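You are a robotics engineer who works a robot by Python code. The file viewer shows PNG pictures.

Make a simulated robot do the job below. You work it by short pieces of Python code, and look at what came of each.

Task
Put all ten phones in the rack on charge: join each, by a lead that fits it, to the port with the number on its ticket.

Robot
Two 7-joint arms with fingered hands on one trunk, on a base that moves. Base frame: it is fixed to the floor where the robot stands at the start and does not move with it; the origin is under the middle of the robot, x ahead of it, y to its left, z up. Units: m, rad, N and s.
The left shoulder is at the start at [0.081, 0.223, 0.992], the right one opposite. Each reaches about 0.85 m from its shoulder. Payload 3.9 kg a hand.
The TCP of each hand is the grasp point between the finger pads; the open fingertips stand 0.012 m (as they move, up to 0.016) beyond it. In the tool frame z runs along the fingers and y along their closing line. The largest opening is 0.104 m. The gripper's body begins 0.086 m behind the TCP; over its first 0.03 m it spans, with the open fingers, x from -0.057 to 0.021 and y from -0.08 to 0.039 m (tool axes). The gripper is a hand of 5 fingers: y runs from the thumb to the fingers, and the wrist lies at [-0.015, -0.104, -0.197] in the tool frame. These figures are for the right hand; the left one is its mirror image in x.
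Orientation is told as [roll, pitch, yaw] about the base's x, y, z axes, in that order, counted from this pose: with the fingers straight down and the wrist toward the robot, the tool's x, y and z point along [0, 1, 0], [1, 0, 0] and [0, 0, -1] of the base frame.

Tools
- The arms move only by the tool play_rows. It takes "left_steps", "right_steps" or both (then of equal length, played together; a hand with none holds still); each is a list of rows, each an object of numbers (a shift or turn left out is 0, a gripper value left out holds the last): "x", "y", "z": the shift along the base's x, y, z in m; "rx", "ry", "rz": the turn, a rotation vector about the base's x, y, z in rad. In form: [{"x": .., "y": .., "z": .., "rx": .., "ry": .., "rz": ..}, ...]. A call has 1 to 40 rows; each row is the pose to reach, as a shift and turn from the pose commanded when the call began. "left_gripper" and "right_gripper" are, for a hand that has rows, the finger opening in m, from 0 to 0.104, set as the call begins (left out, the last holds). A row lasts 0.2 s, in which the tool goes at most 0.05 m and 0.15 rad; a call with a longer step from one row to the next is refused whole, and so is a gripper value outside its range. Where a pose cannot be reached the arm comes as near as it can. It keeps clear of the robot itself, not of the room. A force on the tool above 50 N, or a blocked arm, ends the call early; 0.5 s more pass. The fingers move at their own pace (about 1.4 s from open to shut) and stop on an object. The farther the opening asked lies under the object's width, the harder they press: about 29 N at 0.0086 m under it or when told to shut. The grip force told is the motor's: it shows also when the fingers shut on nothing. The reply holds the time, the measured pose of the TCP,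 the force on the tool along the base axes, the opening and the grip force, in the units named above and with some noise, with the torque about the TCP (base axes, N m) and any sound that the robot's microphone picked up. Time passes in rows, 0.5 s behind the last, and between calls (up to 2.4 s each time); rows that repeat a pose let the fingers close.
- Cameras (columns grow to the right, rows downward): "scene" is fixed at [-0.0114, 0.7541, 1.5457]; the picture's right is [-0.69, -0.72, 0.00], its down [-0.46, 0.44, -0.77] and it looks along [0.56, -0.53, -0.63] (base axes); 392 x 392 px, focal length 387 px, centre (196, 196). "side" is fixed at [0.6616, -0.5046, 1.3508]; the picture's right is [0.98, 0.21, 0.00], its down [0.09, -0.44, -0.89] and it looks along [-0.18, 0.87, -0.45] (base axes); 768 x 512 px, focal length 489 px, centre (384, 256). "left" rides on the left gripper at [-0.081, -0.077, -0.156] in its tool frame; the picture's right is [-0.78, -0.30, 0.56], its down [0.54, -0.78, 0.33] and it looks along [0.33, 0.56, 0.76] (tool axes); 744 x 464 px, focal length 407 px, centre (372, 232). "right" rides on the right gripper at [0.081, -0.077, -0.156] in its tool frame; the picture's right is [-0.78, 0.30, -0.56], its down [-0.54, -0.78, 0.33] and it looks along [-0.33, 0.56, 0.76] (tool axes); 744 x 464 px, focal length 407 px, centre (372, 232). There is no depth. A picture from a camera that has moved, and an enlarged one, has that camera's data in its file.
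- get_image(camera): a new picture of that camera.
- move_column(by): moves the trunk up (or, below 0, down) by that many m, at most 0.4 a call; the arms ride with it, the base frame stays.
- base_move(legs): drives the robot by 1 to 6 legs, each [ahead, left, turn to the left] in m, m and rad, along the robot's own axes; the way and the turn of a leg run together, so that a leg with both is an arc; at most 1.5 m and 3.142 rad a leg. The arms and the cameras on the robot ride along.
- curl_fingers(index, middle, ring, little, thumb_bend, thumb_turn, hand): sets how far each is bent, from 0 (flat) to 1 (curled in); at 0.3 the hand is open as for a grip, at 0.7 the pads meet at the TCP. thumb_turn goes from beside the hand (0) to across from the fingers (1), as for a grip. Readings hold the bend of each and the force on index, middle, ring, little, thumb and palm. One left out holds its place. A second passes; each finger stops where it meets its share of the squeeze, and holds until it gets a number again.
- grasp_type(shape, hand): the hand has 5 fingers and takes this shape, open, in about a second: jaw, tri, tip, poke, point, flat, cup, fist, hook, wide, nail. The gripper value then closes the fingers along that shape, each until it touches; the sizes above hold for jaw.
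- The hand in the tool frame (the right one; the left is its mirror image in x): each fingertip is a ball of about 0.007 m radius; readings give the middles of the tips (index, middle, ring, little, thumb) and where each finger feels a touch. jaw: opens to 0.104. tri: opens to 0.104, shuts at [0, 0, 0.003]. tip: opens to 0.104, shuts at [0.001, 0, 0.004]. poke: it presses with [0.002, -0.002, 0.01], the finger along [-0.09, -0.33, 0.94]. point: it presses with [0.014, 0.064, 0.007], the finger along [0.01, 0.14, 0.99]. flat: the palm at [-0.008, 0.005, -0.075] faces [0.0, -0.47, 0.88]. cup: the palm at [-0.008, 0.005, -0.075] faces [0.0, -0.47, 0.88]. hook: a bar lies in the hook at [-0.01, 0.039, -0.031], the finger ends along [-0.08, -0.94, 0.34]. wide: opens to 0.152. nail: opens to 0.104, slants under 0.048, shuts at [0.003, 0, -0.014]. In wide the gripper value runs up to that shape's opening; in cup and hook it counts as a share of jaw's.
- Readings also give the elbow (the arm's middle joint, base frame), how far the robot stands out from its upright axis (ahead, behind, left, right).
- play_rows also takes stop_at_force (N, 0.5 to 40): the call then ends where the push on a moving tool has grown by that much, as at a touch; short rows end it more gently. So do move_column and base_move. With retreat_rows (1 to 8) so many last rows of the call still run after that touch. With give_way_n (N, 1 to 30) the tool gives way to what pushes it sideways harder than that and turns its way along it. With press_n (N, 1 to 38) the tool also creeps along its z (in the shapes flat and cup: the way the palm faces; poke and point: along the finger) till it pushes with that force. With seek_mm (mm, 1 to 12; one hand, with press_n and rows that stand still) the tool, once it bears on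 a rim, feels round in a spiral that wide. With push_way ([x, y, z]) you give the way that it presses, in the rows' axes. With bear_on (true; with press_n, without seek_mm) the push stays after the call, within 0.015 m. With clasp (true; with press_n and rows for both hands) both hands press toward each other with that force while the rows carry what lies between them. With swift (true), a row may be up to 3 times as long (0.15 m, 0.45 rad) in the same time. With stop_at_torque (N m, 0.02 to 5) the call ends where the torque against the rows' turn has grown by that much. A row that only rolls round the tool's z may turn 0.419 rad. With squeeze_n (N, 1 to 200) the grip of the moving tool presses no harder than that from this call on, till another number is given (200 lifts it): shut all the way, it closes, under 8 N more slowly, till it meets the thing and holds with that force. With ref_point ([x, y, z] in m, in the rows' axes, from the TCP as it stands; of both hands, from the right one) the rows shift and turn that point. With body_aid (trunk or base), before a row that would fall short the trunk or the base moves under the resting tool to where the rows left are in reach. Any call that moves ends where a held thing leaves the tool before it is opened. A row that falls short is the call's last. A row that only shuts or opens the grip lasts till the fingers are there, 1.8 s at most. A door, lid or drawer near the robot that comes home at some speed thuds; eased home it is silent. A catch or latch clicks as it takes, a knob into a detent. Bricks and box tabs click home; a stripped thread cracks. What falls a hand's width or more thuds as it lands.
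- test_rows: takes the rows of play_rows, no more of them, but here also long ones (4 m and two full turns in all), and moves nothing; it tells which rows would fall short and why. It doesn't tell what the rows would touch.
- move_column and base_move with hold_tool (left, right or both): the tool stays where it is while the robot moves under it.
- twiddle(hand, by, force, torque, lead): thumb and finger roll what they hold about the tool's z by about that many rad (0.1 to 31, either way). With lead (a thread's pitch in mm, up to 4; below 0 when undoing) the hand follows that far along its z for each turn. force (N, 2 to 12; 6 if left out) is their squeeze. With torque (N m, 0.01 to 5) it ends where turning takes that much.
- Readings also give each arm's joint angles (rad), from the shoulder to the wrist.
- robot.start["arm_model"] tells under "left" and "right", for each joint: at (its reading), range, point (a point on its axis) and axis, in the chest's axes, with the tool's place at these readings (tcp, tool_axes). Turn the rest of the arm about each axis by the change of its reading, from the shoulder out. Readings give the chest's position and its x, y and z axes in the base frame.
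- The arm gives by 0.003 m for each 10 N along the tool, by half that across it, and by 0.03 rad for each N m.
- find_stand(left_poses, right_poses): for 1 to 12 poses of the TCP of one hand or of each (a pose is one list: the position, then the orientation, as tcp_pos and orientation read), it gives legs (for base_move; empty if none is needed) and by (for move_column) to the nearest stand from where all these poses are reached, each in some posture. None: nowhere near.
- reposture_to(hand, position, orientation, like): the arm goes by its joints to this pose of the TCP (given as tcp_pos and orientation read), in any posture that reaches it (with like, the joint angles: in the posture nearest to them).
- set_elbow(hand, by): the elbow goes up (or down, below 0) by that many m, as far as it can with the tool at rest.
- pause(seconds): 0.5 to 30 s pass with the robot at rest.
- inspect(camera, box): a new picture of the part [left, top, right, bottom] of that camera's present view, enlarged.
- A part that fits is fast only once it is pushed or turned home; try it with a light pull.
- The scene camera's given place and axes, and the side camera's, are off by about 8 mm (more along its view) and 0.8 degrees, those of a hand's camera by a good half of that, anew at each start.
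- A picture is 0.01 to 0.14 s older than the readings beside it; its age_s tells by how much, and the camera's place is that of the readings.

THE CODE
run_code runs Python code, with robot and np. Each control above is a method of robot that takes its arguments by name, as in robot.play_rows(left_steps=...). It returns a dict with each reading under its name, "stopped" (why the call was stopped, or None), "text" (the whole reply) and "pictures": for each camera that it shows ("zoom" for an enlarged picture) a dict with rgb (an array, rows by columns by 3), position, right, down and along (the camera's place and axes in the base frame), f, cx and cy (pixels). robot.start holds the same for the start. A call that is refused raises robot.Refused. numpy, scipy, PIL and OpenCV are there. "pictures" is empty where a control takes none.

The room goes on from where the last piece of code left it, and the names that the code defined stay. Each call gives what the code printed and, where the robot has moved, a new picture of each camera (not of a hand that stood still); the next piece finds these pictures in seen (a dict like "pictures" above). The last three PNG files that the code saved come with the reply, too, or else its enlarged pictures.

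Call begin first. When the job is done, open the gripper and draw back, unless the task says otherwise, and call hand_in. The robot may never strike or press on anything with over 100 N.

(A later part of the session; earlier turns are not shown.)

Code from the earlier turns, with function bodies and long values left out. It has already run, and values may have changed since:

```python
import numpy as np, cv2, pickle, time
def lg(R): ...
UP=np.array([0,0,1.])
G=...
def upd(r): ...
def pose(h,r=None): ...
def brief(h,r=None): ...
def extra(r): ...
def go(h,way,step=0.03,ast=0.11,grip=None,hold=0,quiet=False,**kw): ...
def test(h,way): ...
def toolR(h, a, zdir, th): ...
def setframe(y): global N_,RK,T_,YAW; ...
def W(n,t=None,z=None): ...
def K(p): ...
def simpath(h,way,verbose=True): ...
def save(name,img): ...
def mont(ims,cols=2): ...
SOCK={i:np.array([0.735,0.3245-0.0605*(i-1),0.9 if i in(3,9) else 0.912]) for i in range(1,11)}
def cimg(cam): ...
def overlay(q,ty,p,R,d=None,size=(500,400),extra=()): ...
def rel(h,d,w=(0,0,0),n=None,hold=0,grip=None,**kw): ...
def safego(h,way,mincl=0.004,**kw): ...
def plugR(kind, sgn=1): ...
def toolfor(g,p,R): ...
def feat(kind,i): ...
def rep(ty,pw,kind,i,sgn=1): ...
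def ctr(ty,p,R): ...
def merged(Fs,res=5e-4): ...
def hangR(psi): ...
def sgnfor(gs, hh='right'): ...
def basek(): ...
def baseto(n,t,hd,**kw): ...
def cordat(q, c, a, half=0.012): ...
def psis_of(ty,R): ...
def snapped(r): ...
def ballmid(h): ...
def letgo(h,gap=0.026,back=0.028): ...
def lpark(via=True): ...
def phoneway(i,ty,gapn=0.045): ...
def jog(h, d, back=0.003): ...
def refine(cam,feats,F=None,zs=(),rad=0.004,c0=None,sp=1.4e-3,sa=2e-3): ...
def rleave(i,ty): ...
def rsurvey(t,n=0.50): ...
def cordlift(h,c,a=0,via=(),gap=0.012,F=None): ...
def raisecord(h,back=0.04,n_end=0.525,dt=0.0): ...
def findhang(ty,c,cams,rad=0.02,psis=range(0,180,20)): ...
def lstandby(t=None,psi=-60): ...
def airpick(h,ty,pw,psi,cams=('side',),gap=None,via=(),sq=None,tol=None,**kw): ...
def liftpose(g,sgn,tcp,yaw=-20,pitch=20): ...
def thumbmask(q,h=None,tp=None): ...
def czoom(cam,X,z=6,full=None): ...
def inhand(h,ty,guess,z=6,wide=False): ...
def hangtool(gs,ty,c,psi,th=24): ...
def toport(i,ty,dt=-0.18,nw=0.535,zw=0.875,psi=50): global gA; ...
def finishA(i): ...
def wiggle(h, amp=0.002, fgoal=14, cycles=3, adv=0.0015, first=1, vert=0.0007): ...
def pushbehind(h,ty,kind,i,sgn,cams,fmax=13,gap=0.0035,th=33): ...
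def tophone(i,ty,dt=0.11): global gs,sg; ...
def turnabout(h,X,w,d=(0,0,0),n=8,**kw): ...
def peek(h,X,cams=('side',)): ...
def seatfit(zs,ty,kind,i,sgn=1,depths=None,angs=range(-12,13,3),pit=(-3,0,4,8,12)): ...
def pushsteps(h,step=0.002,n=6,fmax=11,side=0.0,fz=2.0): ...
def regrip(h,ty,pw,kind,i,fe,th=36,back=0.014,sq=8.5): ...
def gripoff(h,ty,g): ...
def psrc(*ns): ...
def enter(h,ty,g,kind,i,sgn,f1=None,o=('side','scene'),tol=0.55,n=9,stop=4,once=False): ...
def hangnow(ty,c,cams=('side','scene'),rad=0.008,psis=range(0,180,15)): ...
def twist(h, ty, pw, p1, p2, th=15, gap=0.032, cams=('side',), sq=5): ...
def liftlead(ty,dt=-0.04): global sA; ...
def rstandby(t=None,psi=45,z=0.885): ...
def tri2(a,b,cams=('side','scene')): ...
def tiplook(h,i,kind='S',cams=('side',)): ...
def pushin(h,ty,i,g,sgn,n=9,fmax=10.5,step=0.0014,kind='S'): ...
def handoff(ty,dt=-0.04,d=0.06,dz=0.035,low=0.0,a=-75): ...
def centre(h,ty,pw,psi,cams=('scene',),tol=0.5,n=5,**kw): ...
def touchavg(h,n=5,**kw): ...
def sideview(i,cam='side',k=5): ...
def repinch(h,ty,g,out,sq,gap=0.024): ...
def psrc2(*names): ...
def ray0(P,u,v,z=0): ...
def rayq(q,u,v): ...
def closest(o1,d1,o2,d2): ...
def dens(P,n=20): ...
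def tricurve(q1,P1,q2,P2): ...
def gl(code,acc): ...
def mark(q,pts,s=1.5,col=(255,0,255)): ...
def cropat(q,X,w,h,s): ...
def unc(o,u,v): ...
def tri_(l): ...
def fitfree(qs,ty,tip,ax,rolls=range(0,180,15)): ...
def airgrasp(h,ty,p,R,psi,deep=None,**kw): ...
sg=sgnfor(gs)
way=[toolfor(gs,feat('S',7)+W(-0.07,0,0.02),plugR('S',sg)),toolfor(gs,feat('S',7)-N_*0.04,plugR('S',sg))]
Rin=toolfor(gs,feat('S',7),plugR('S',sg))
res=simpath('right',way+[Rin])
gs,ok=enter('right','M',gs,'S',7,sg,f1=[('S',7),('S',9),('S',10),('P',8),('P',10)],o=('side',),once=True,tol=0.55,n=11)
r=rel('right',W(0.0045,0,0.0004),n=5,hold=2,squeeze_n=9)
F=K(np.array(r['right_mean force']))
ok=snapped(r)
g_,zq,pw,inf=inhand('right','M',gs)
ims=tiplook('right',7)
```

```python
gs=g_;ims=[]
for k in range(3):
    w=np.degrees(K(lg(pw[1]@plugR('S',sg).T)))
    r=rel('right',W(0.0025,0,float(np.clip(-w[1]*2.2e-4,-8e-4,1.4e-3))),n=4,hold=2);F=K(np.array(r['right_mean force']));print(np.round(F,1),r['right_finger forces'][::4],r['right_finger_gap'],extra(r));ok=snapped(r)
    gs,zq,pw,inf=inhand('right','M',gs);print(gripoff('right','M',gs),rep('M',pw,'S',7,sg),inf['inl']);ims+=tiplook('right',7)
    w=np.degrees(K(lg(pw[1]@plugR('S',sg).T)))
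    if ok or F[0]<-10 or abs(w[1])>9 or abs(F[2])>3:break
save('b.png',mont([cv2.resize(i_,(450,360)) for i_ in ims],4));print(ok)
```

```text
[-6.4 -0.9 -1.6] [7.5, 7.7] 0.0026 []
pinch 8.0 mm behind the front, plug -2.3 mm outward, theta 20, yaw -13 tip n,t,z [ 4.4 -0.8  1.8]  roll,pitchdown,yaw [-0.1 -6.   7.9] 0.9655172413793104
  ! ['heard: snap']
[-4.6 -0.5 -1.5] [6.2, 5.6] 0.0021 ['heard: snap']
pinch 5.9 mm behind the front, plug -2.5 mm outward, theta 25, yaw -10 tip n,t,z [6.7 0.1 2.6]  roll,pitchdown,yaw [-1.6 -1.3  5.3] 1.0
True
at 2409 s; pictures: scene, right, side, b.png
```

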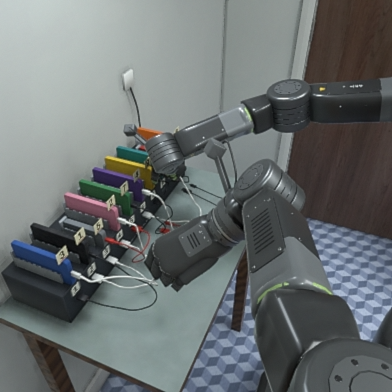

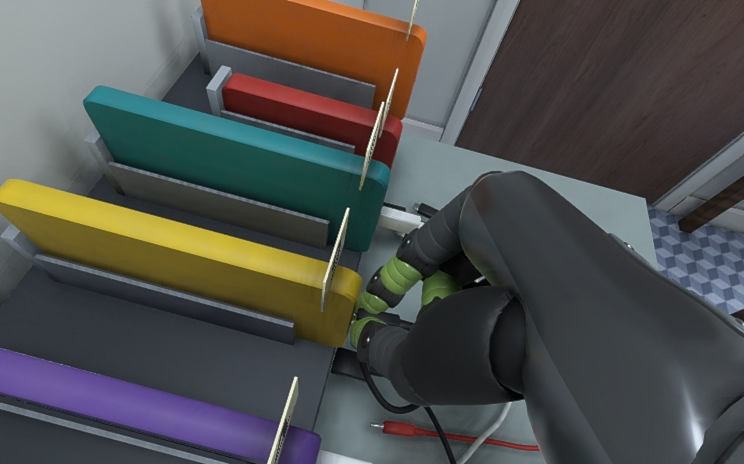

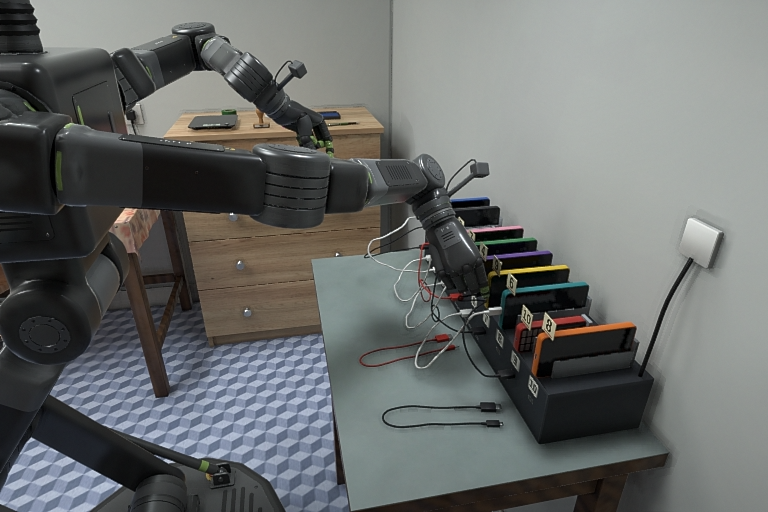

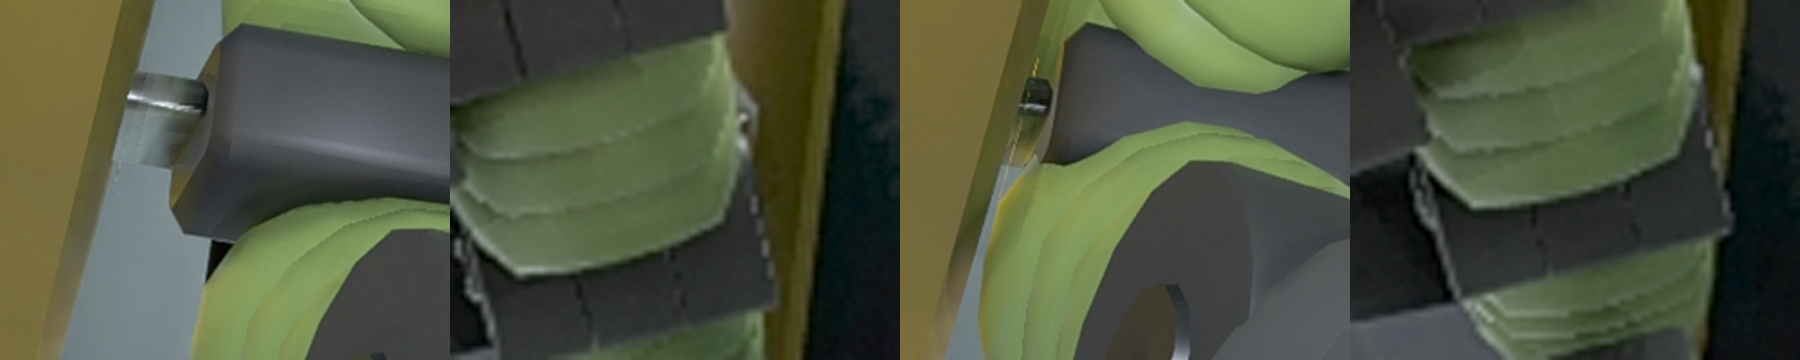

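```python
rel('right',W(-0.001,0,-0.002),n=3,hold=1)
pw=rleave(7,'M');print(brief('right'))
```

```text
seated? tip n,t,z [ 5.2  0.5 -0.4]  roll,pitchdown,yaw [-6.3 -1.1  0. ] of 5.5 inl 0.97 score 13.9
right p=[0.655  0.2325 0.9579] o=[ 0.46   0.025 -1.246] F=[-0.3, -0.2, 0.4] gap=0.0296 grip=0.0 ff=[0.0, 0.1, 0.0, 0.0, 0.1, 0.1] q=[1.47, 0.094, -1.674, 1.054, -2.272, 1.785, -0.374] stop=None
at 2417 s; pictures: scene, right, side, a.png
```

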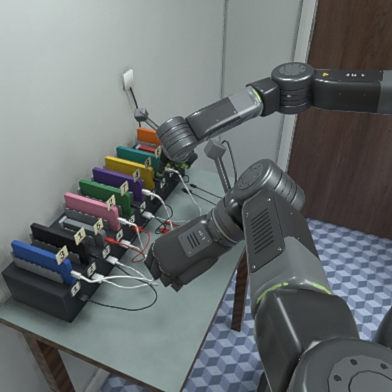

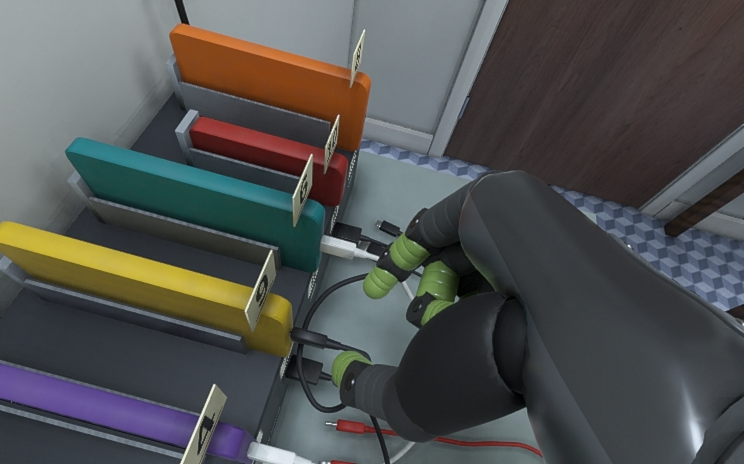

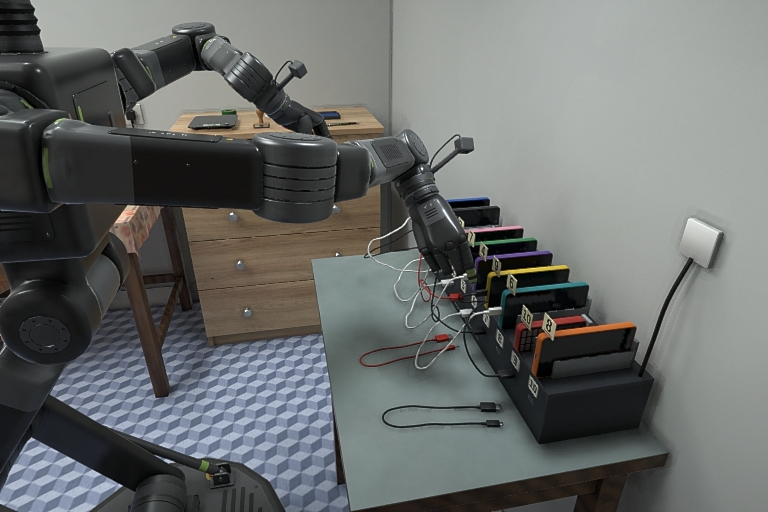

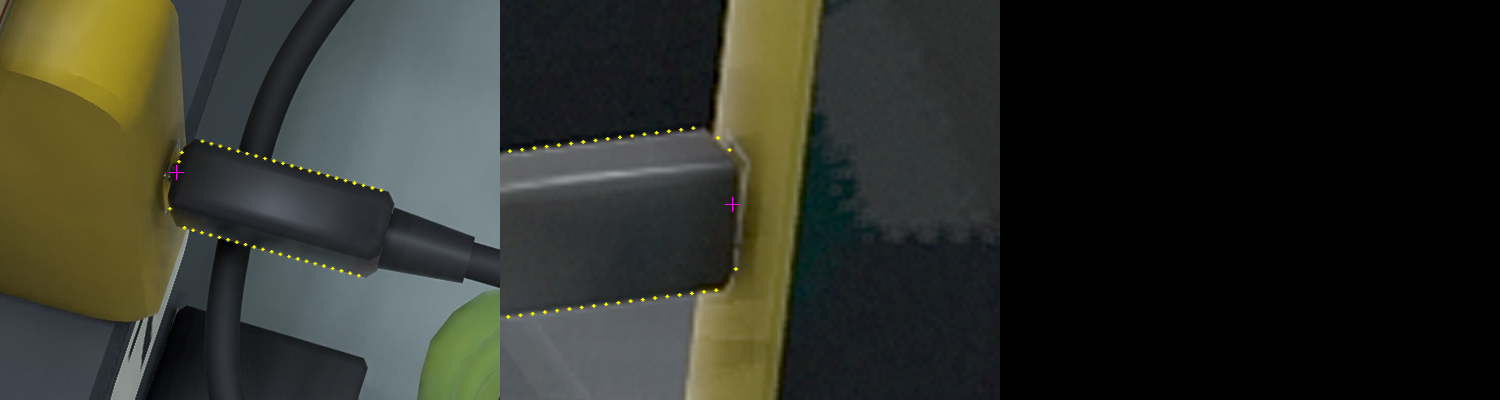

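```python
fe=[('S',7),('S',9),('S',10),('P',8),('P',10)]
c_=pw[0]-pw[1][:,0]*0.014;Rg=toolR('right',N_,-UP,38);pg=c_-Rg@np.array([0,-0.0012,0.0036])
print(np.round(simpath('right',[(pg+W(-0.006,0,0.016),Rg),(pg,Rg)]).min(0),3))
safego('right',[(pg+W(-0.008,0,0.018),Rg)],hold=1,grip=0.022,mincl=-0.001)
regrip('right','M',pw,'S',7,fe,th=38,back=0.0145,sq=8.5)
for k in range(3):
    r=rel('right',W(0.002,0,0),n=3,hold=2);F=K(np.array(r['right_mean force']));print(np.round(F,1),r['right_finger forces'][::4],r['right_finger_gap'],extra(r))
    if F[0]<-7:break
pw=rleave(7,'M')
```

```text
sim maxerr 0.000 minmarg 0.39 clear 0.006 other 0.203 [ 1.52  0.04 -2.06  1.07 -2.21  1.5  -0.11]
[0.    0.389 0.006 0.203]
   to go [  9.2  -0.7 -18. ]
   to go [-0.2 -0.8  0.6]
right p=[0.676  0.2403 0.9147] o=[ 0.66  -0.002 -1.166] F=[0.24, -2.41, 0.29] gap=0.0 grip=8.6 ff=[12.9, 0.1, 0.1, 0.0, 10.6, 0.0] q=[1.389, 0.099, -1.787, 1.075, -2.464, 1.623, -0.223] stop=None [[0.0013, 0.0049, 0.0039], [-0.0007, -0.0103, 0.0041]]
[-5.1 -2.9  0.3] [13.9, 10.6] 0.0 []
[-7.6 -3.6  0.3] [14.9, 10.4] 0.0 []
seated? tip n,t,z [ 5.8  0.2 -0. ]  roll,pitchdown,yaw [-3.8 -1.7 -3.5] of 5.5 inl 0.95 score 11.9
at 2432 s; pictures: scene, right, side, a.png
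```

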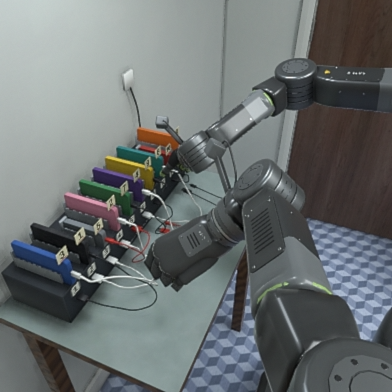

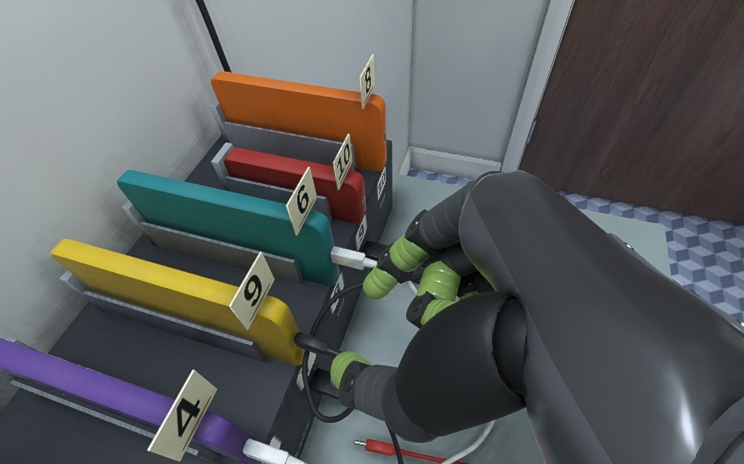

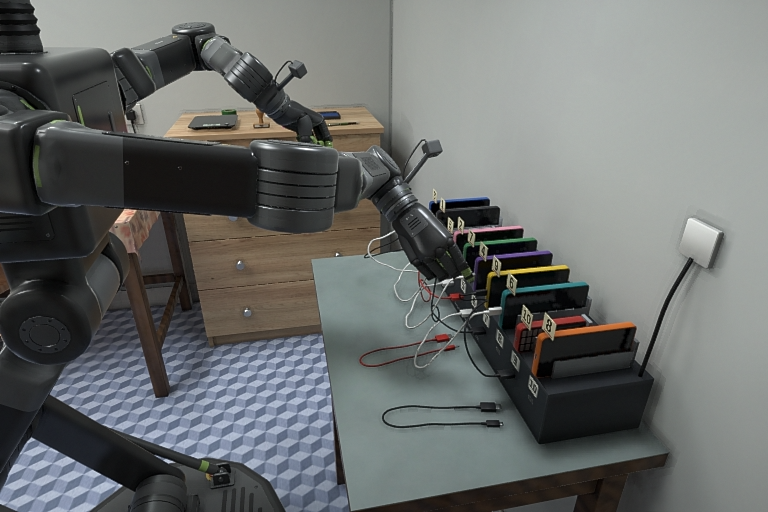

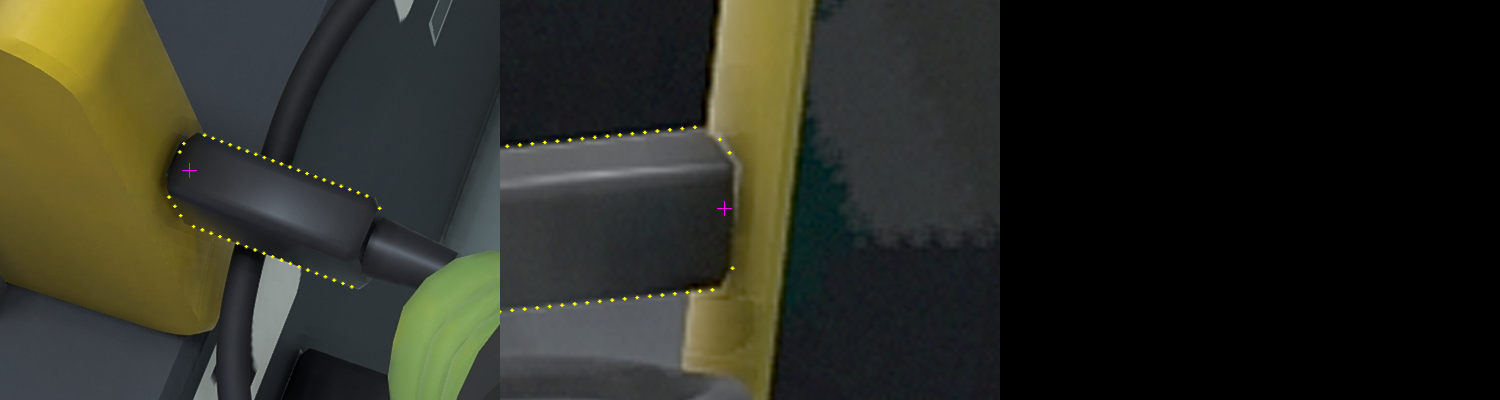

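```python
G.clip=None
rsurvey(-0.08,0.45)
qr=cimg('right');F_=merged([qr]);print(type(F_),F_.keys() if isinstance(F_,dict) else len(F_))
a=robot.inspect(camera='side',box=[340,240,580,440])['pictures']['zoom']['rgb'];save('b.png',cv2.resize(a,None,fx=1.5,fy=1.5,interpolation=cv2.INTER_CUBIC))
_=psrc2('cordat');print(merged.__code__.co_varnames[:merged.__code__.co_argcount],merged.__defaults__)
```

```text
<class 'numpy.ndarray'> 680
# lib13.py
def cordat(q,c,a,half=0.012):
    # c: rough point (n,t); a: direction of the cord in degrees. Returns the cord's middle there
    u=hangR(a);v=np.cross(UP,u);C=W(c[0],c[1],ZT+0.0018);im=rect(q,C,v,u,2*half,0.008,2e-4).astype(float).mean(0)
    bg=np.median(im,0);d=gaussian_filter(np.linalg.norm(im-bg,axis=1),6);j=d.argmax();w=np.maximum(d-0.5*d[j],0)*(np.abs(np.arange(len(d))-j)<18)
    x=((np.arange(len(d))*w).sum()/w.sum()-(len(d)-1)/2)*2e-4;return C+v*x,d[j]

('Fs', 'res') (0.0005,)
at 2435 s; pictures: scene, right, side, b.png
```

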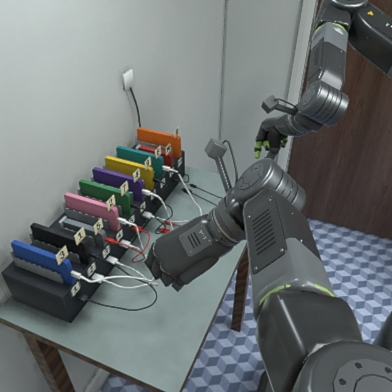

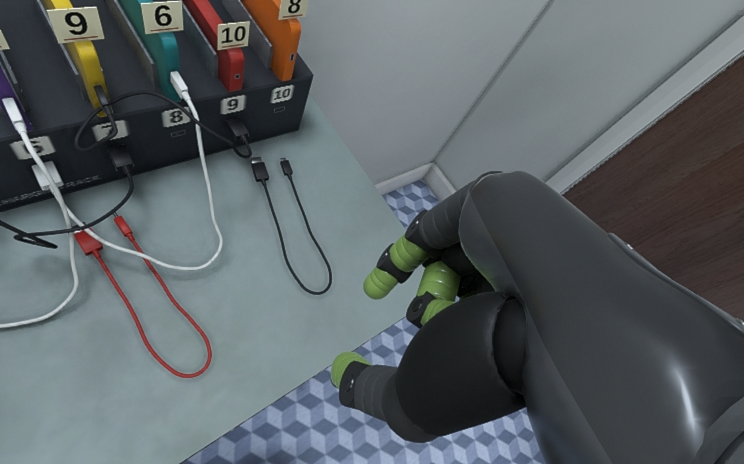

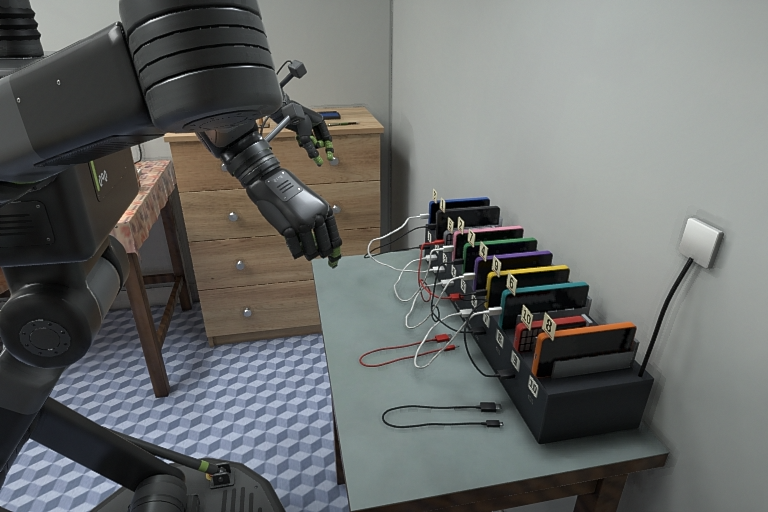

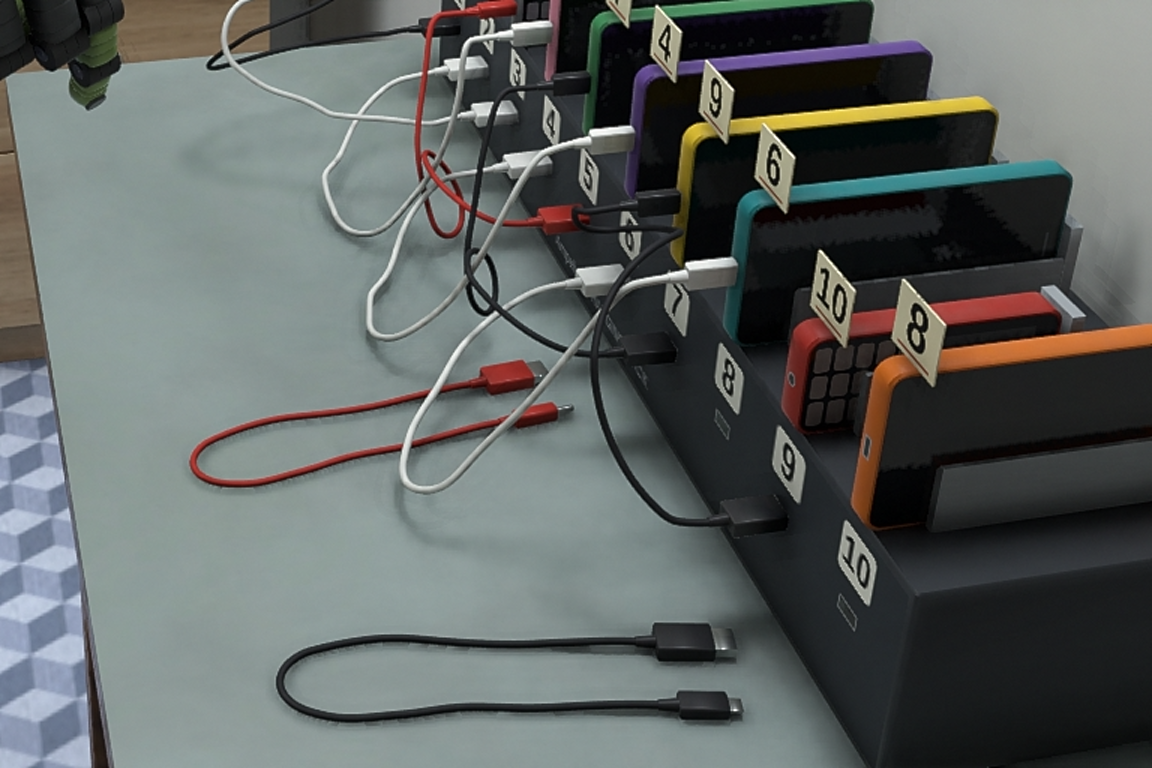

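```python
save('a.png',F_)
for n_,t_ in ((0.555,0.003),(0.565,0.004),(0.545,0.002),(0.60,0.006)):
    C,s=cordat(qr,(n_,t_),0);print(np.round(K(C),4),round(s))
print(basek(),K(pose('left')[0]))
```

```text
[0.555  0.0018 0.7807] 101
[0.565  0.0023 0.7807] 102
[0.545  0.0002 0.7807] 99
[0.6    0.0023 0.7807] 100
[0.0756 0.0578 0.031 ] [0.4928 0.3278 1.062 ]
at 2435 s; pictures: a.png
```

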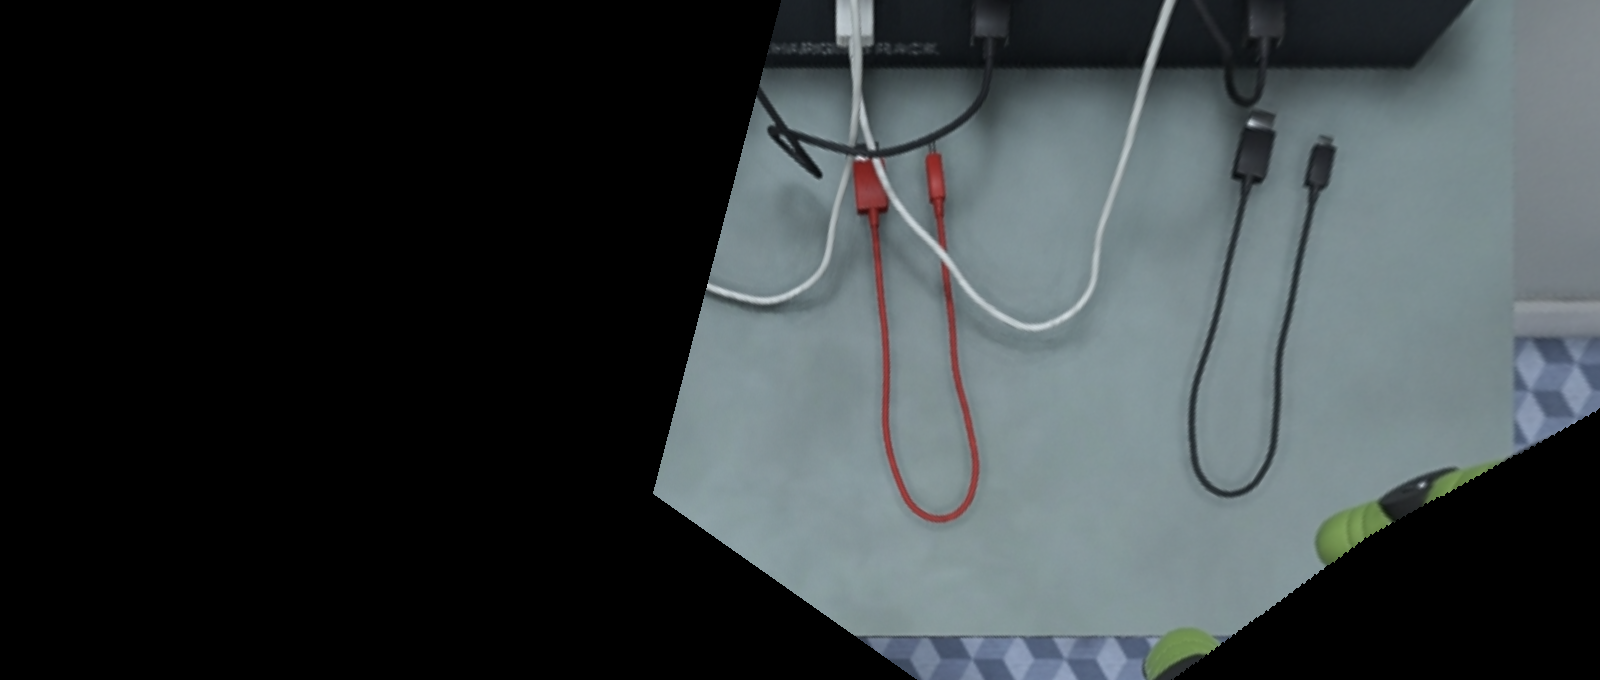

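```python
ok=cordlift('right',(0.558,0.002),0,gap=0.012);print(ok)
```

```text
cord [0.558  0.0027 0.7807] 86
off [ 1.3 -1.3  0.9] [3.5, 0.0, 0.0, 0.0, 1.1, 0.0] [[0.0067, 0.0164, -0.0076], None, None, None, [0.0014, -0.012, -0.0064]]
lift 0.0001 [0.0, 0.0] None
True
at 2450 s; pictures: scene, right, side, a.png
```

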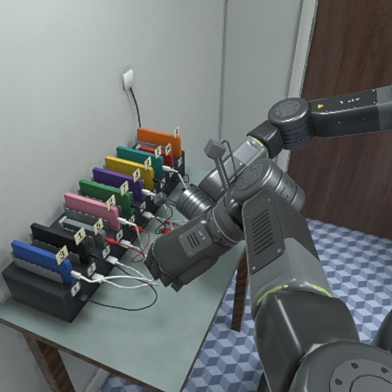

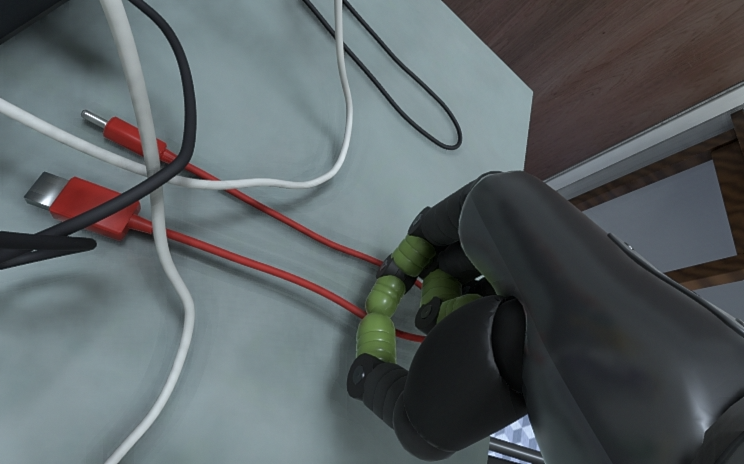

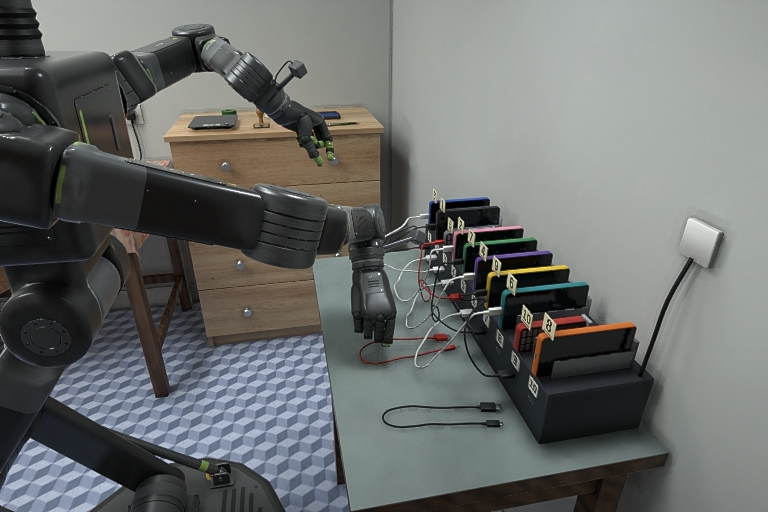

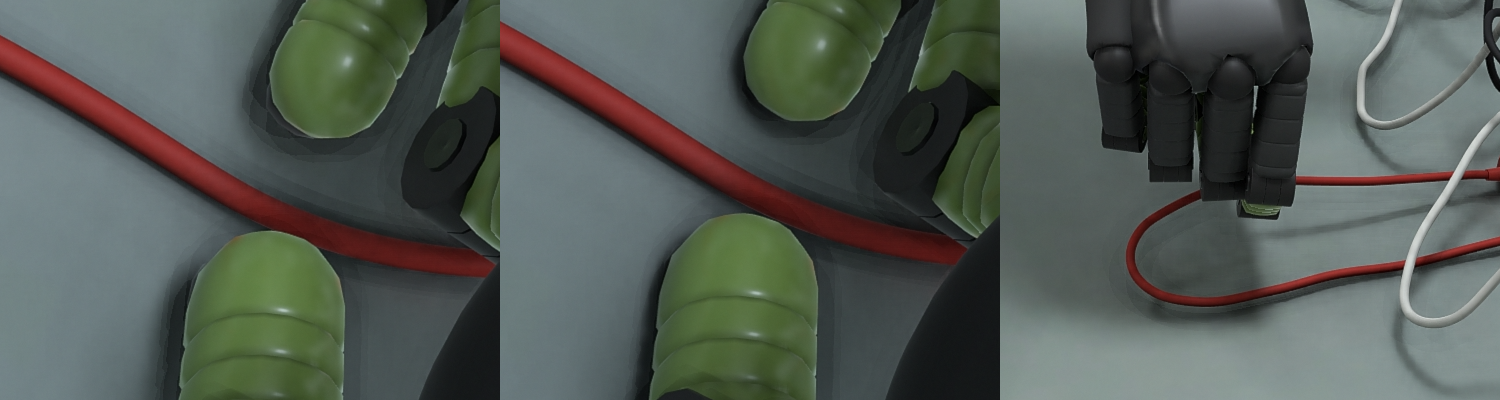

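```python
pr_,Rr_=pose('right');k_=K(pr_)
r=go('right',[(W(k_[0]-0.06,k_[1],k_[2]),Rr_)],step=0.008,hold=2)
qa=czoom('side',pose('right')[0]+W(0.04,0,0),z=4);qq=czoom('right',pose('right')[0]+UP*0.012,z=4)
save('a.png',mont([cv2.resize(q_['rgb'],(744,480)) for q_ in (qq,qa)],2))
```

```text
at 2452 s; pictures: scene, right, side, a.png
```

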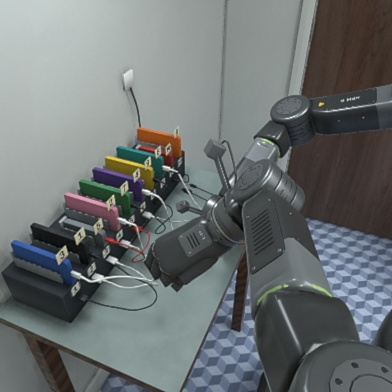

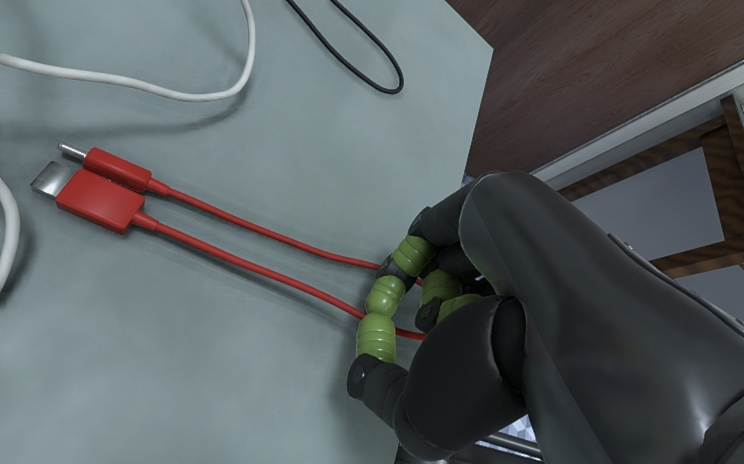

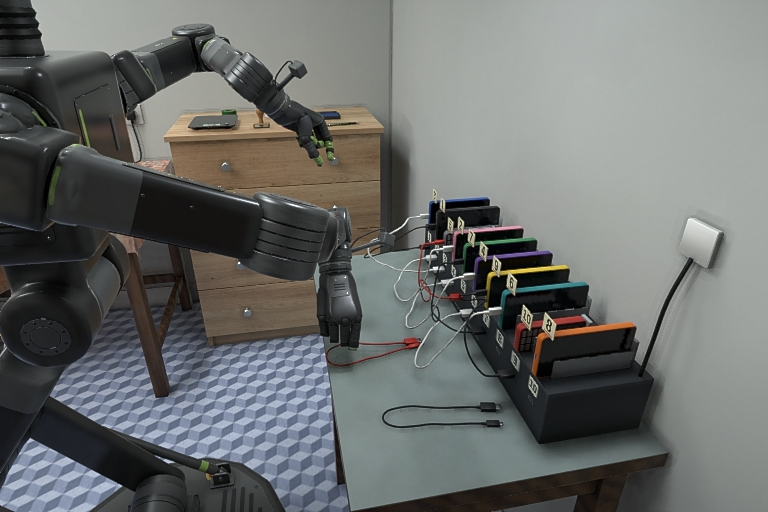

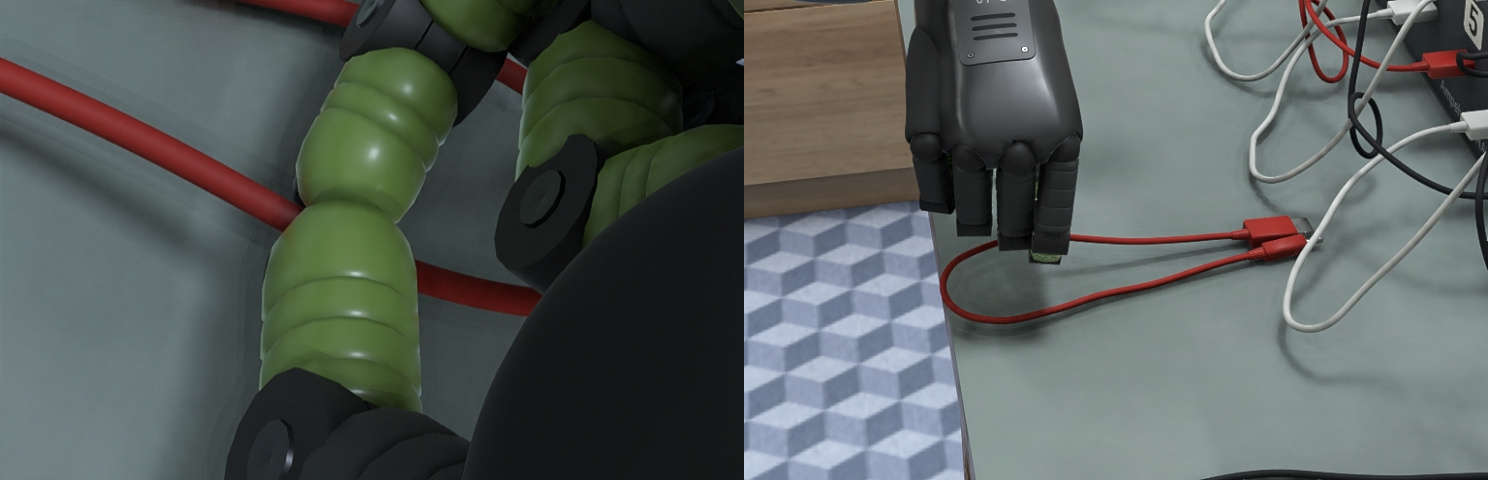

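```python
r=raisecord('right',back=0.0,n_end=0.49);rel('right',UP*0.035,n=4,hold=1)
bt=basek()[1];r=go('right',[(W(0.50,bt-0.04,1.04),toolR('right',hangR(35),-UP,0))],step=0.008,ast=0.05,hold=1)
lstandby()
r=go('right',[(W(0.525,bt-0.01,1.02),pose('right')[1])],step=0.006,hold=2);upd(robot.pause(seconds=3))
G.im=[];G.clip=None;pw,inf=findhang('A',pose('right')[0]+hangR(35)*0.032-UP*0.10,['side','right']);print(np.round(psis_of('A',pw[1])))
```

```text
centre [0.5539 0.0699 0.919 ] axis [ 0.08  0.01 -1.  ] psi 39 inl 0.79 score 10.8 [[-0.3, -0.0], [-2.4, -5.4]] from guess [ 0.002  0.002 -0.001]
[-51.]
at 2475 s; pictures: scene, right, left, side, a.png
```

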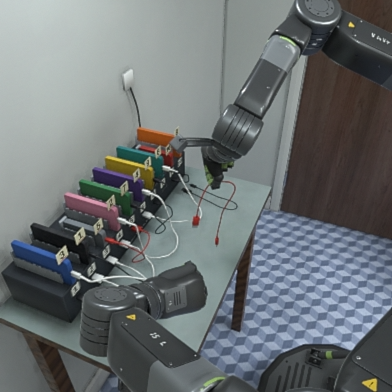

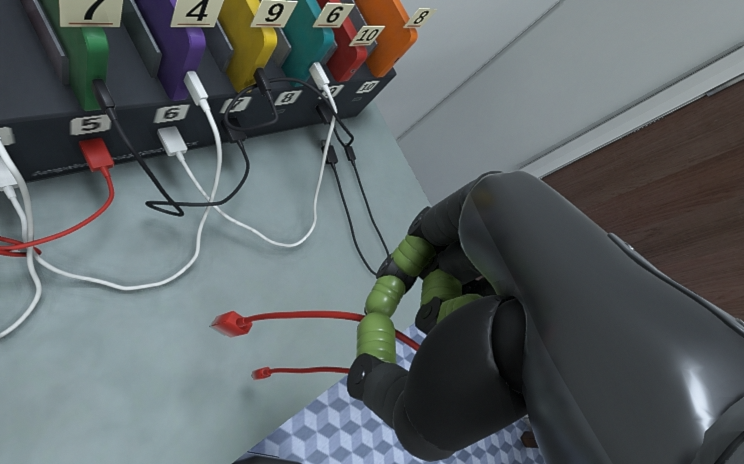

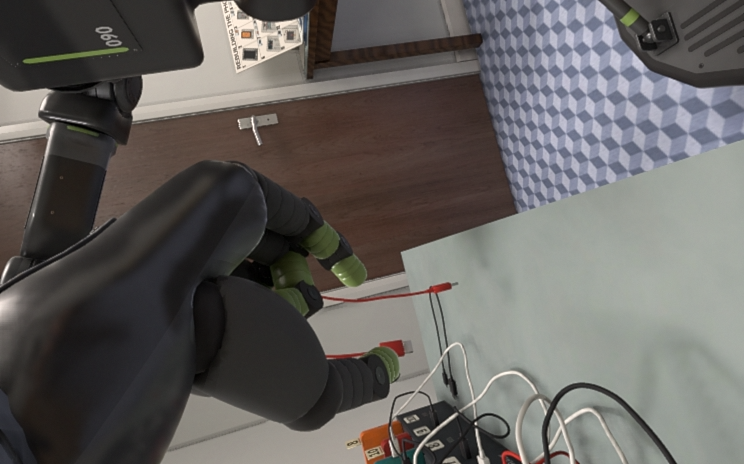

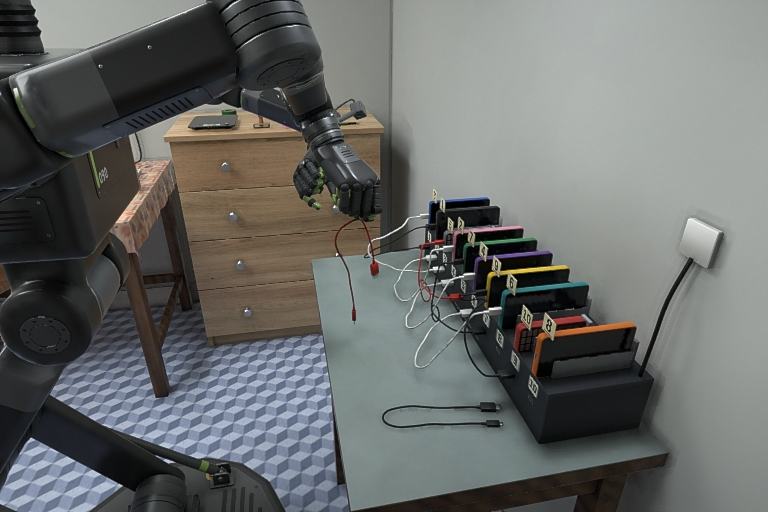

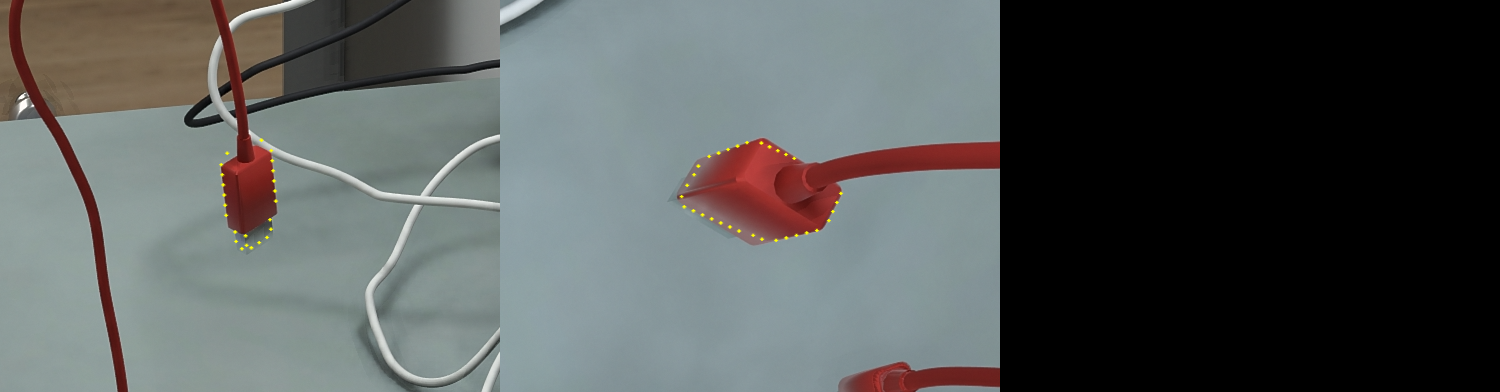

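```python
G.im=[];pw=hangnow('A',ctr('A',*pw),('side','scene'),0.005,range(20,65,10));im0=G.im
psi=psis_of('A',pw[1])[0];print(psi)
G.im=[];G.c1=np.zeros(6)
g_=airpick('left','A',pw,psi,th=37,back=0.0145,deep=-0.0005)
if g_ is not None:gA=g_;print(gripoff('left','A',gA))
save('b.png',mont(im0,2))
```

```text
centre [0.5541 0.0701 0.9166] axis [ 0.09  0.07 -0.99] psi 39 inl 0.83 [[-0.1, 0.0], [-0.0, -0.0]] -51.0
-51.37532215318351
  centre [0.5533 0.0706 0.9165] axis [ 0.1   0.08 -0.99] psi 33 inl 0.98 md 0.0 D [ 0.8 -0.2  0. ] to go [38.  -4.4 -1.4] turn 5.9
  centre [0.5546 0.0703 0.9157] axis [ 0.09  0.1  -0.99] psi 32 inl 0.70 md -0.7 D [-0.2  0.2  0.4] to go [14.  -0.7 -0.9] turn 1.4
  centre [0.5542 0.0702 0.916 ] axis [ 0.09  0.14 -0.99] psi 31 inl 0.67 md -2.1 D [-0.5  0.6  1.1] to go [-0.2  0.6 -0.5] turn 2.5
gap 0.0124 [4.4, 4.5] [[-0.0009, 0.0075, 0.0042], None, None, None, [-0.0002, -0.0082, 0.0031]]
gap 0.0125 [10.9, 0.1, 0.1, 0.0, 10.9, 0.0] [[-0.0011, 0.0119, 0.0043], [0.0005, -0.0128, 0.0028]] [[-0.0013, 0.0081, 0.004], None, None, None, [-0.0015, -0.0079, 0.0031]]
c(tool) [-2.1  0.8  4.4] axis [-0.803 -0.052  0.594] y [ 0.037 -0.999 -0.037] inl 0.76
pinch 14.2 mm behind the front, plug -0.5 mm outward, theta 36, yaw -3
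at 2484 s; pictures: scene, left, side, a.png, b.png
```

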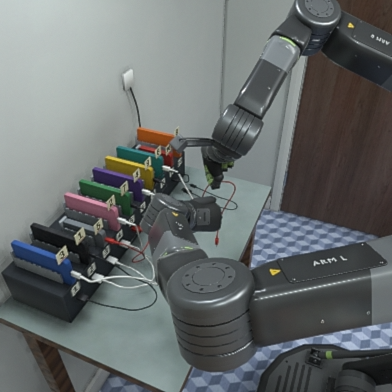

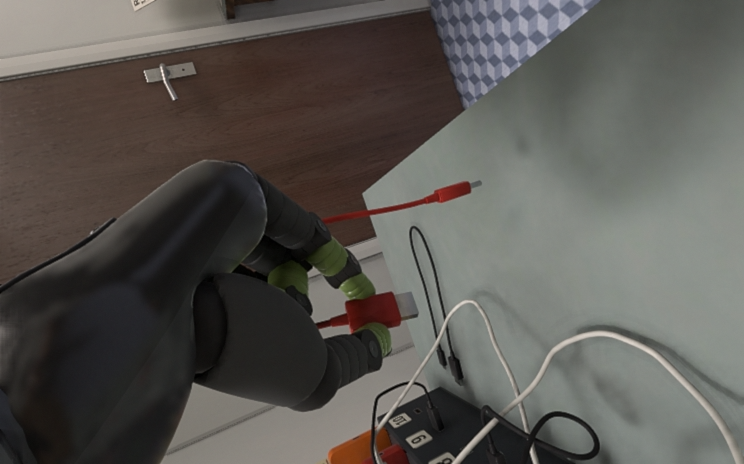

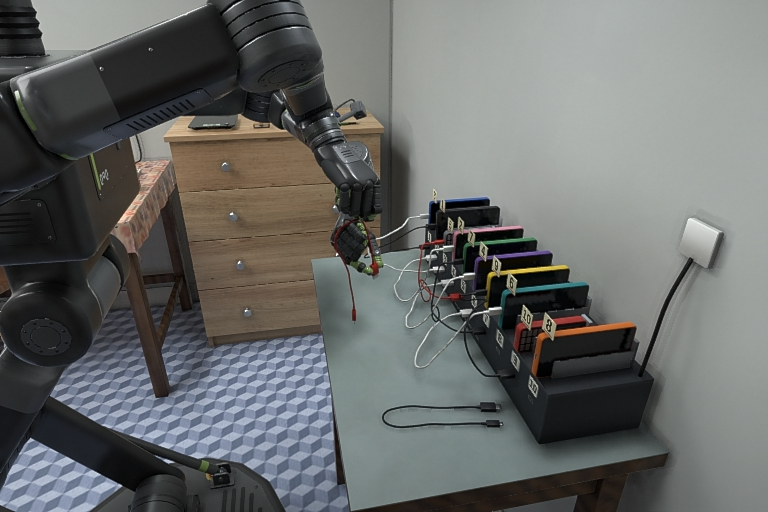

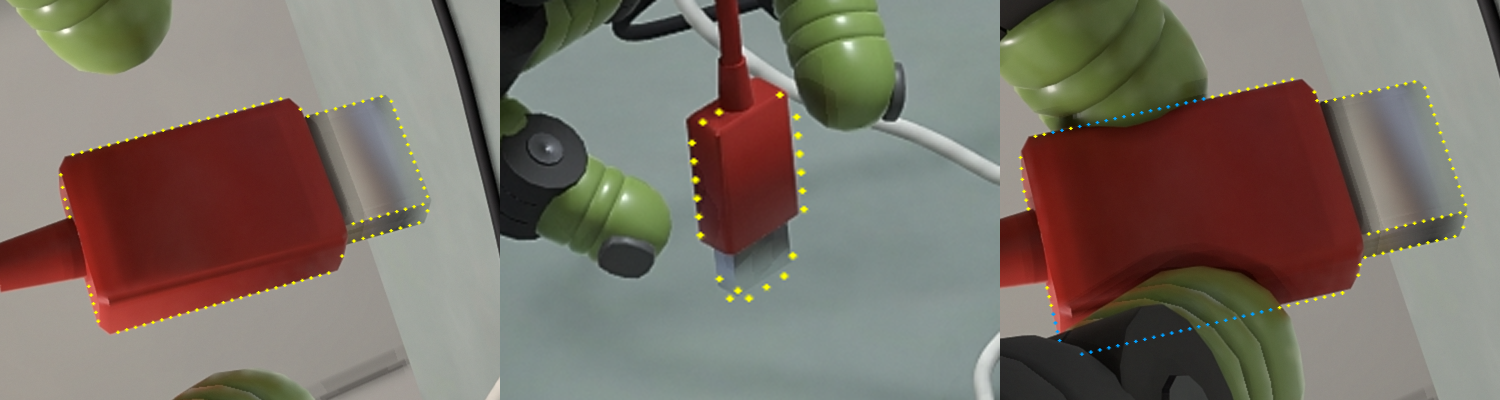

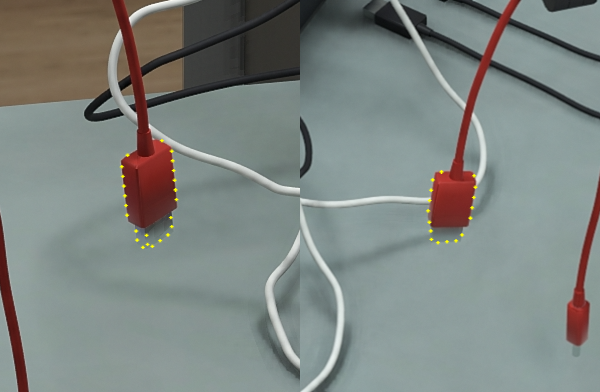

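```python
G.im=[];pw=handoff('B',d=0.055,dz=0.03,low=0.025);print(brief('left'));print(gripoff('left','A',inhand('left','A',gA)[0]))
```

```text
left p=[0.5253 0.2449 1.2157] o=[-0.989  0.002  1.678] F=[-0.05, 0.0, -0.06] gap=0.0108 grip=11.7 ff=[10.6, 0.0, 0.0, 0.0, 10.6, 0.0] q=[2.257, -0.023, -1.904, 1.738, -1.918, 1.714, 0.136] stop=None
centre [0.5537 0.0642 0.8971] axis [-0.01 -0.01 -1.  ] psi 9 inl 0.94 score 14.4 [[0.0, 0.0], [0.0, 0.0]] from guess [-0.003  0.002  0.006]
left p=[0.5253 0.2449 1.2157] o=[-0.989  0.002  1.678] F=[-0.05, 0.0, -0.06] gap=0.0108 grip=11.7 ff=[10.6, 0.0, 0.0, 0.0, 10.6, 0.0] q=[2.257, -0.023, -1.904, 1.738, -1.918, 1.714, 0.136] stop=None
pinch 14.6 mm behind the front, plug -0.7 mm outward, theta 35, yaw -1
at 2514 s; pictures: scene, right, left, side, a.png
```

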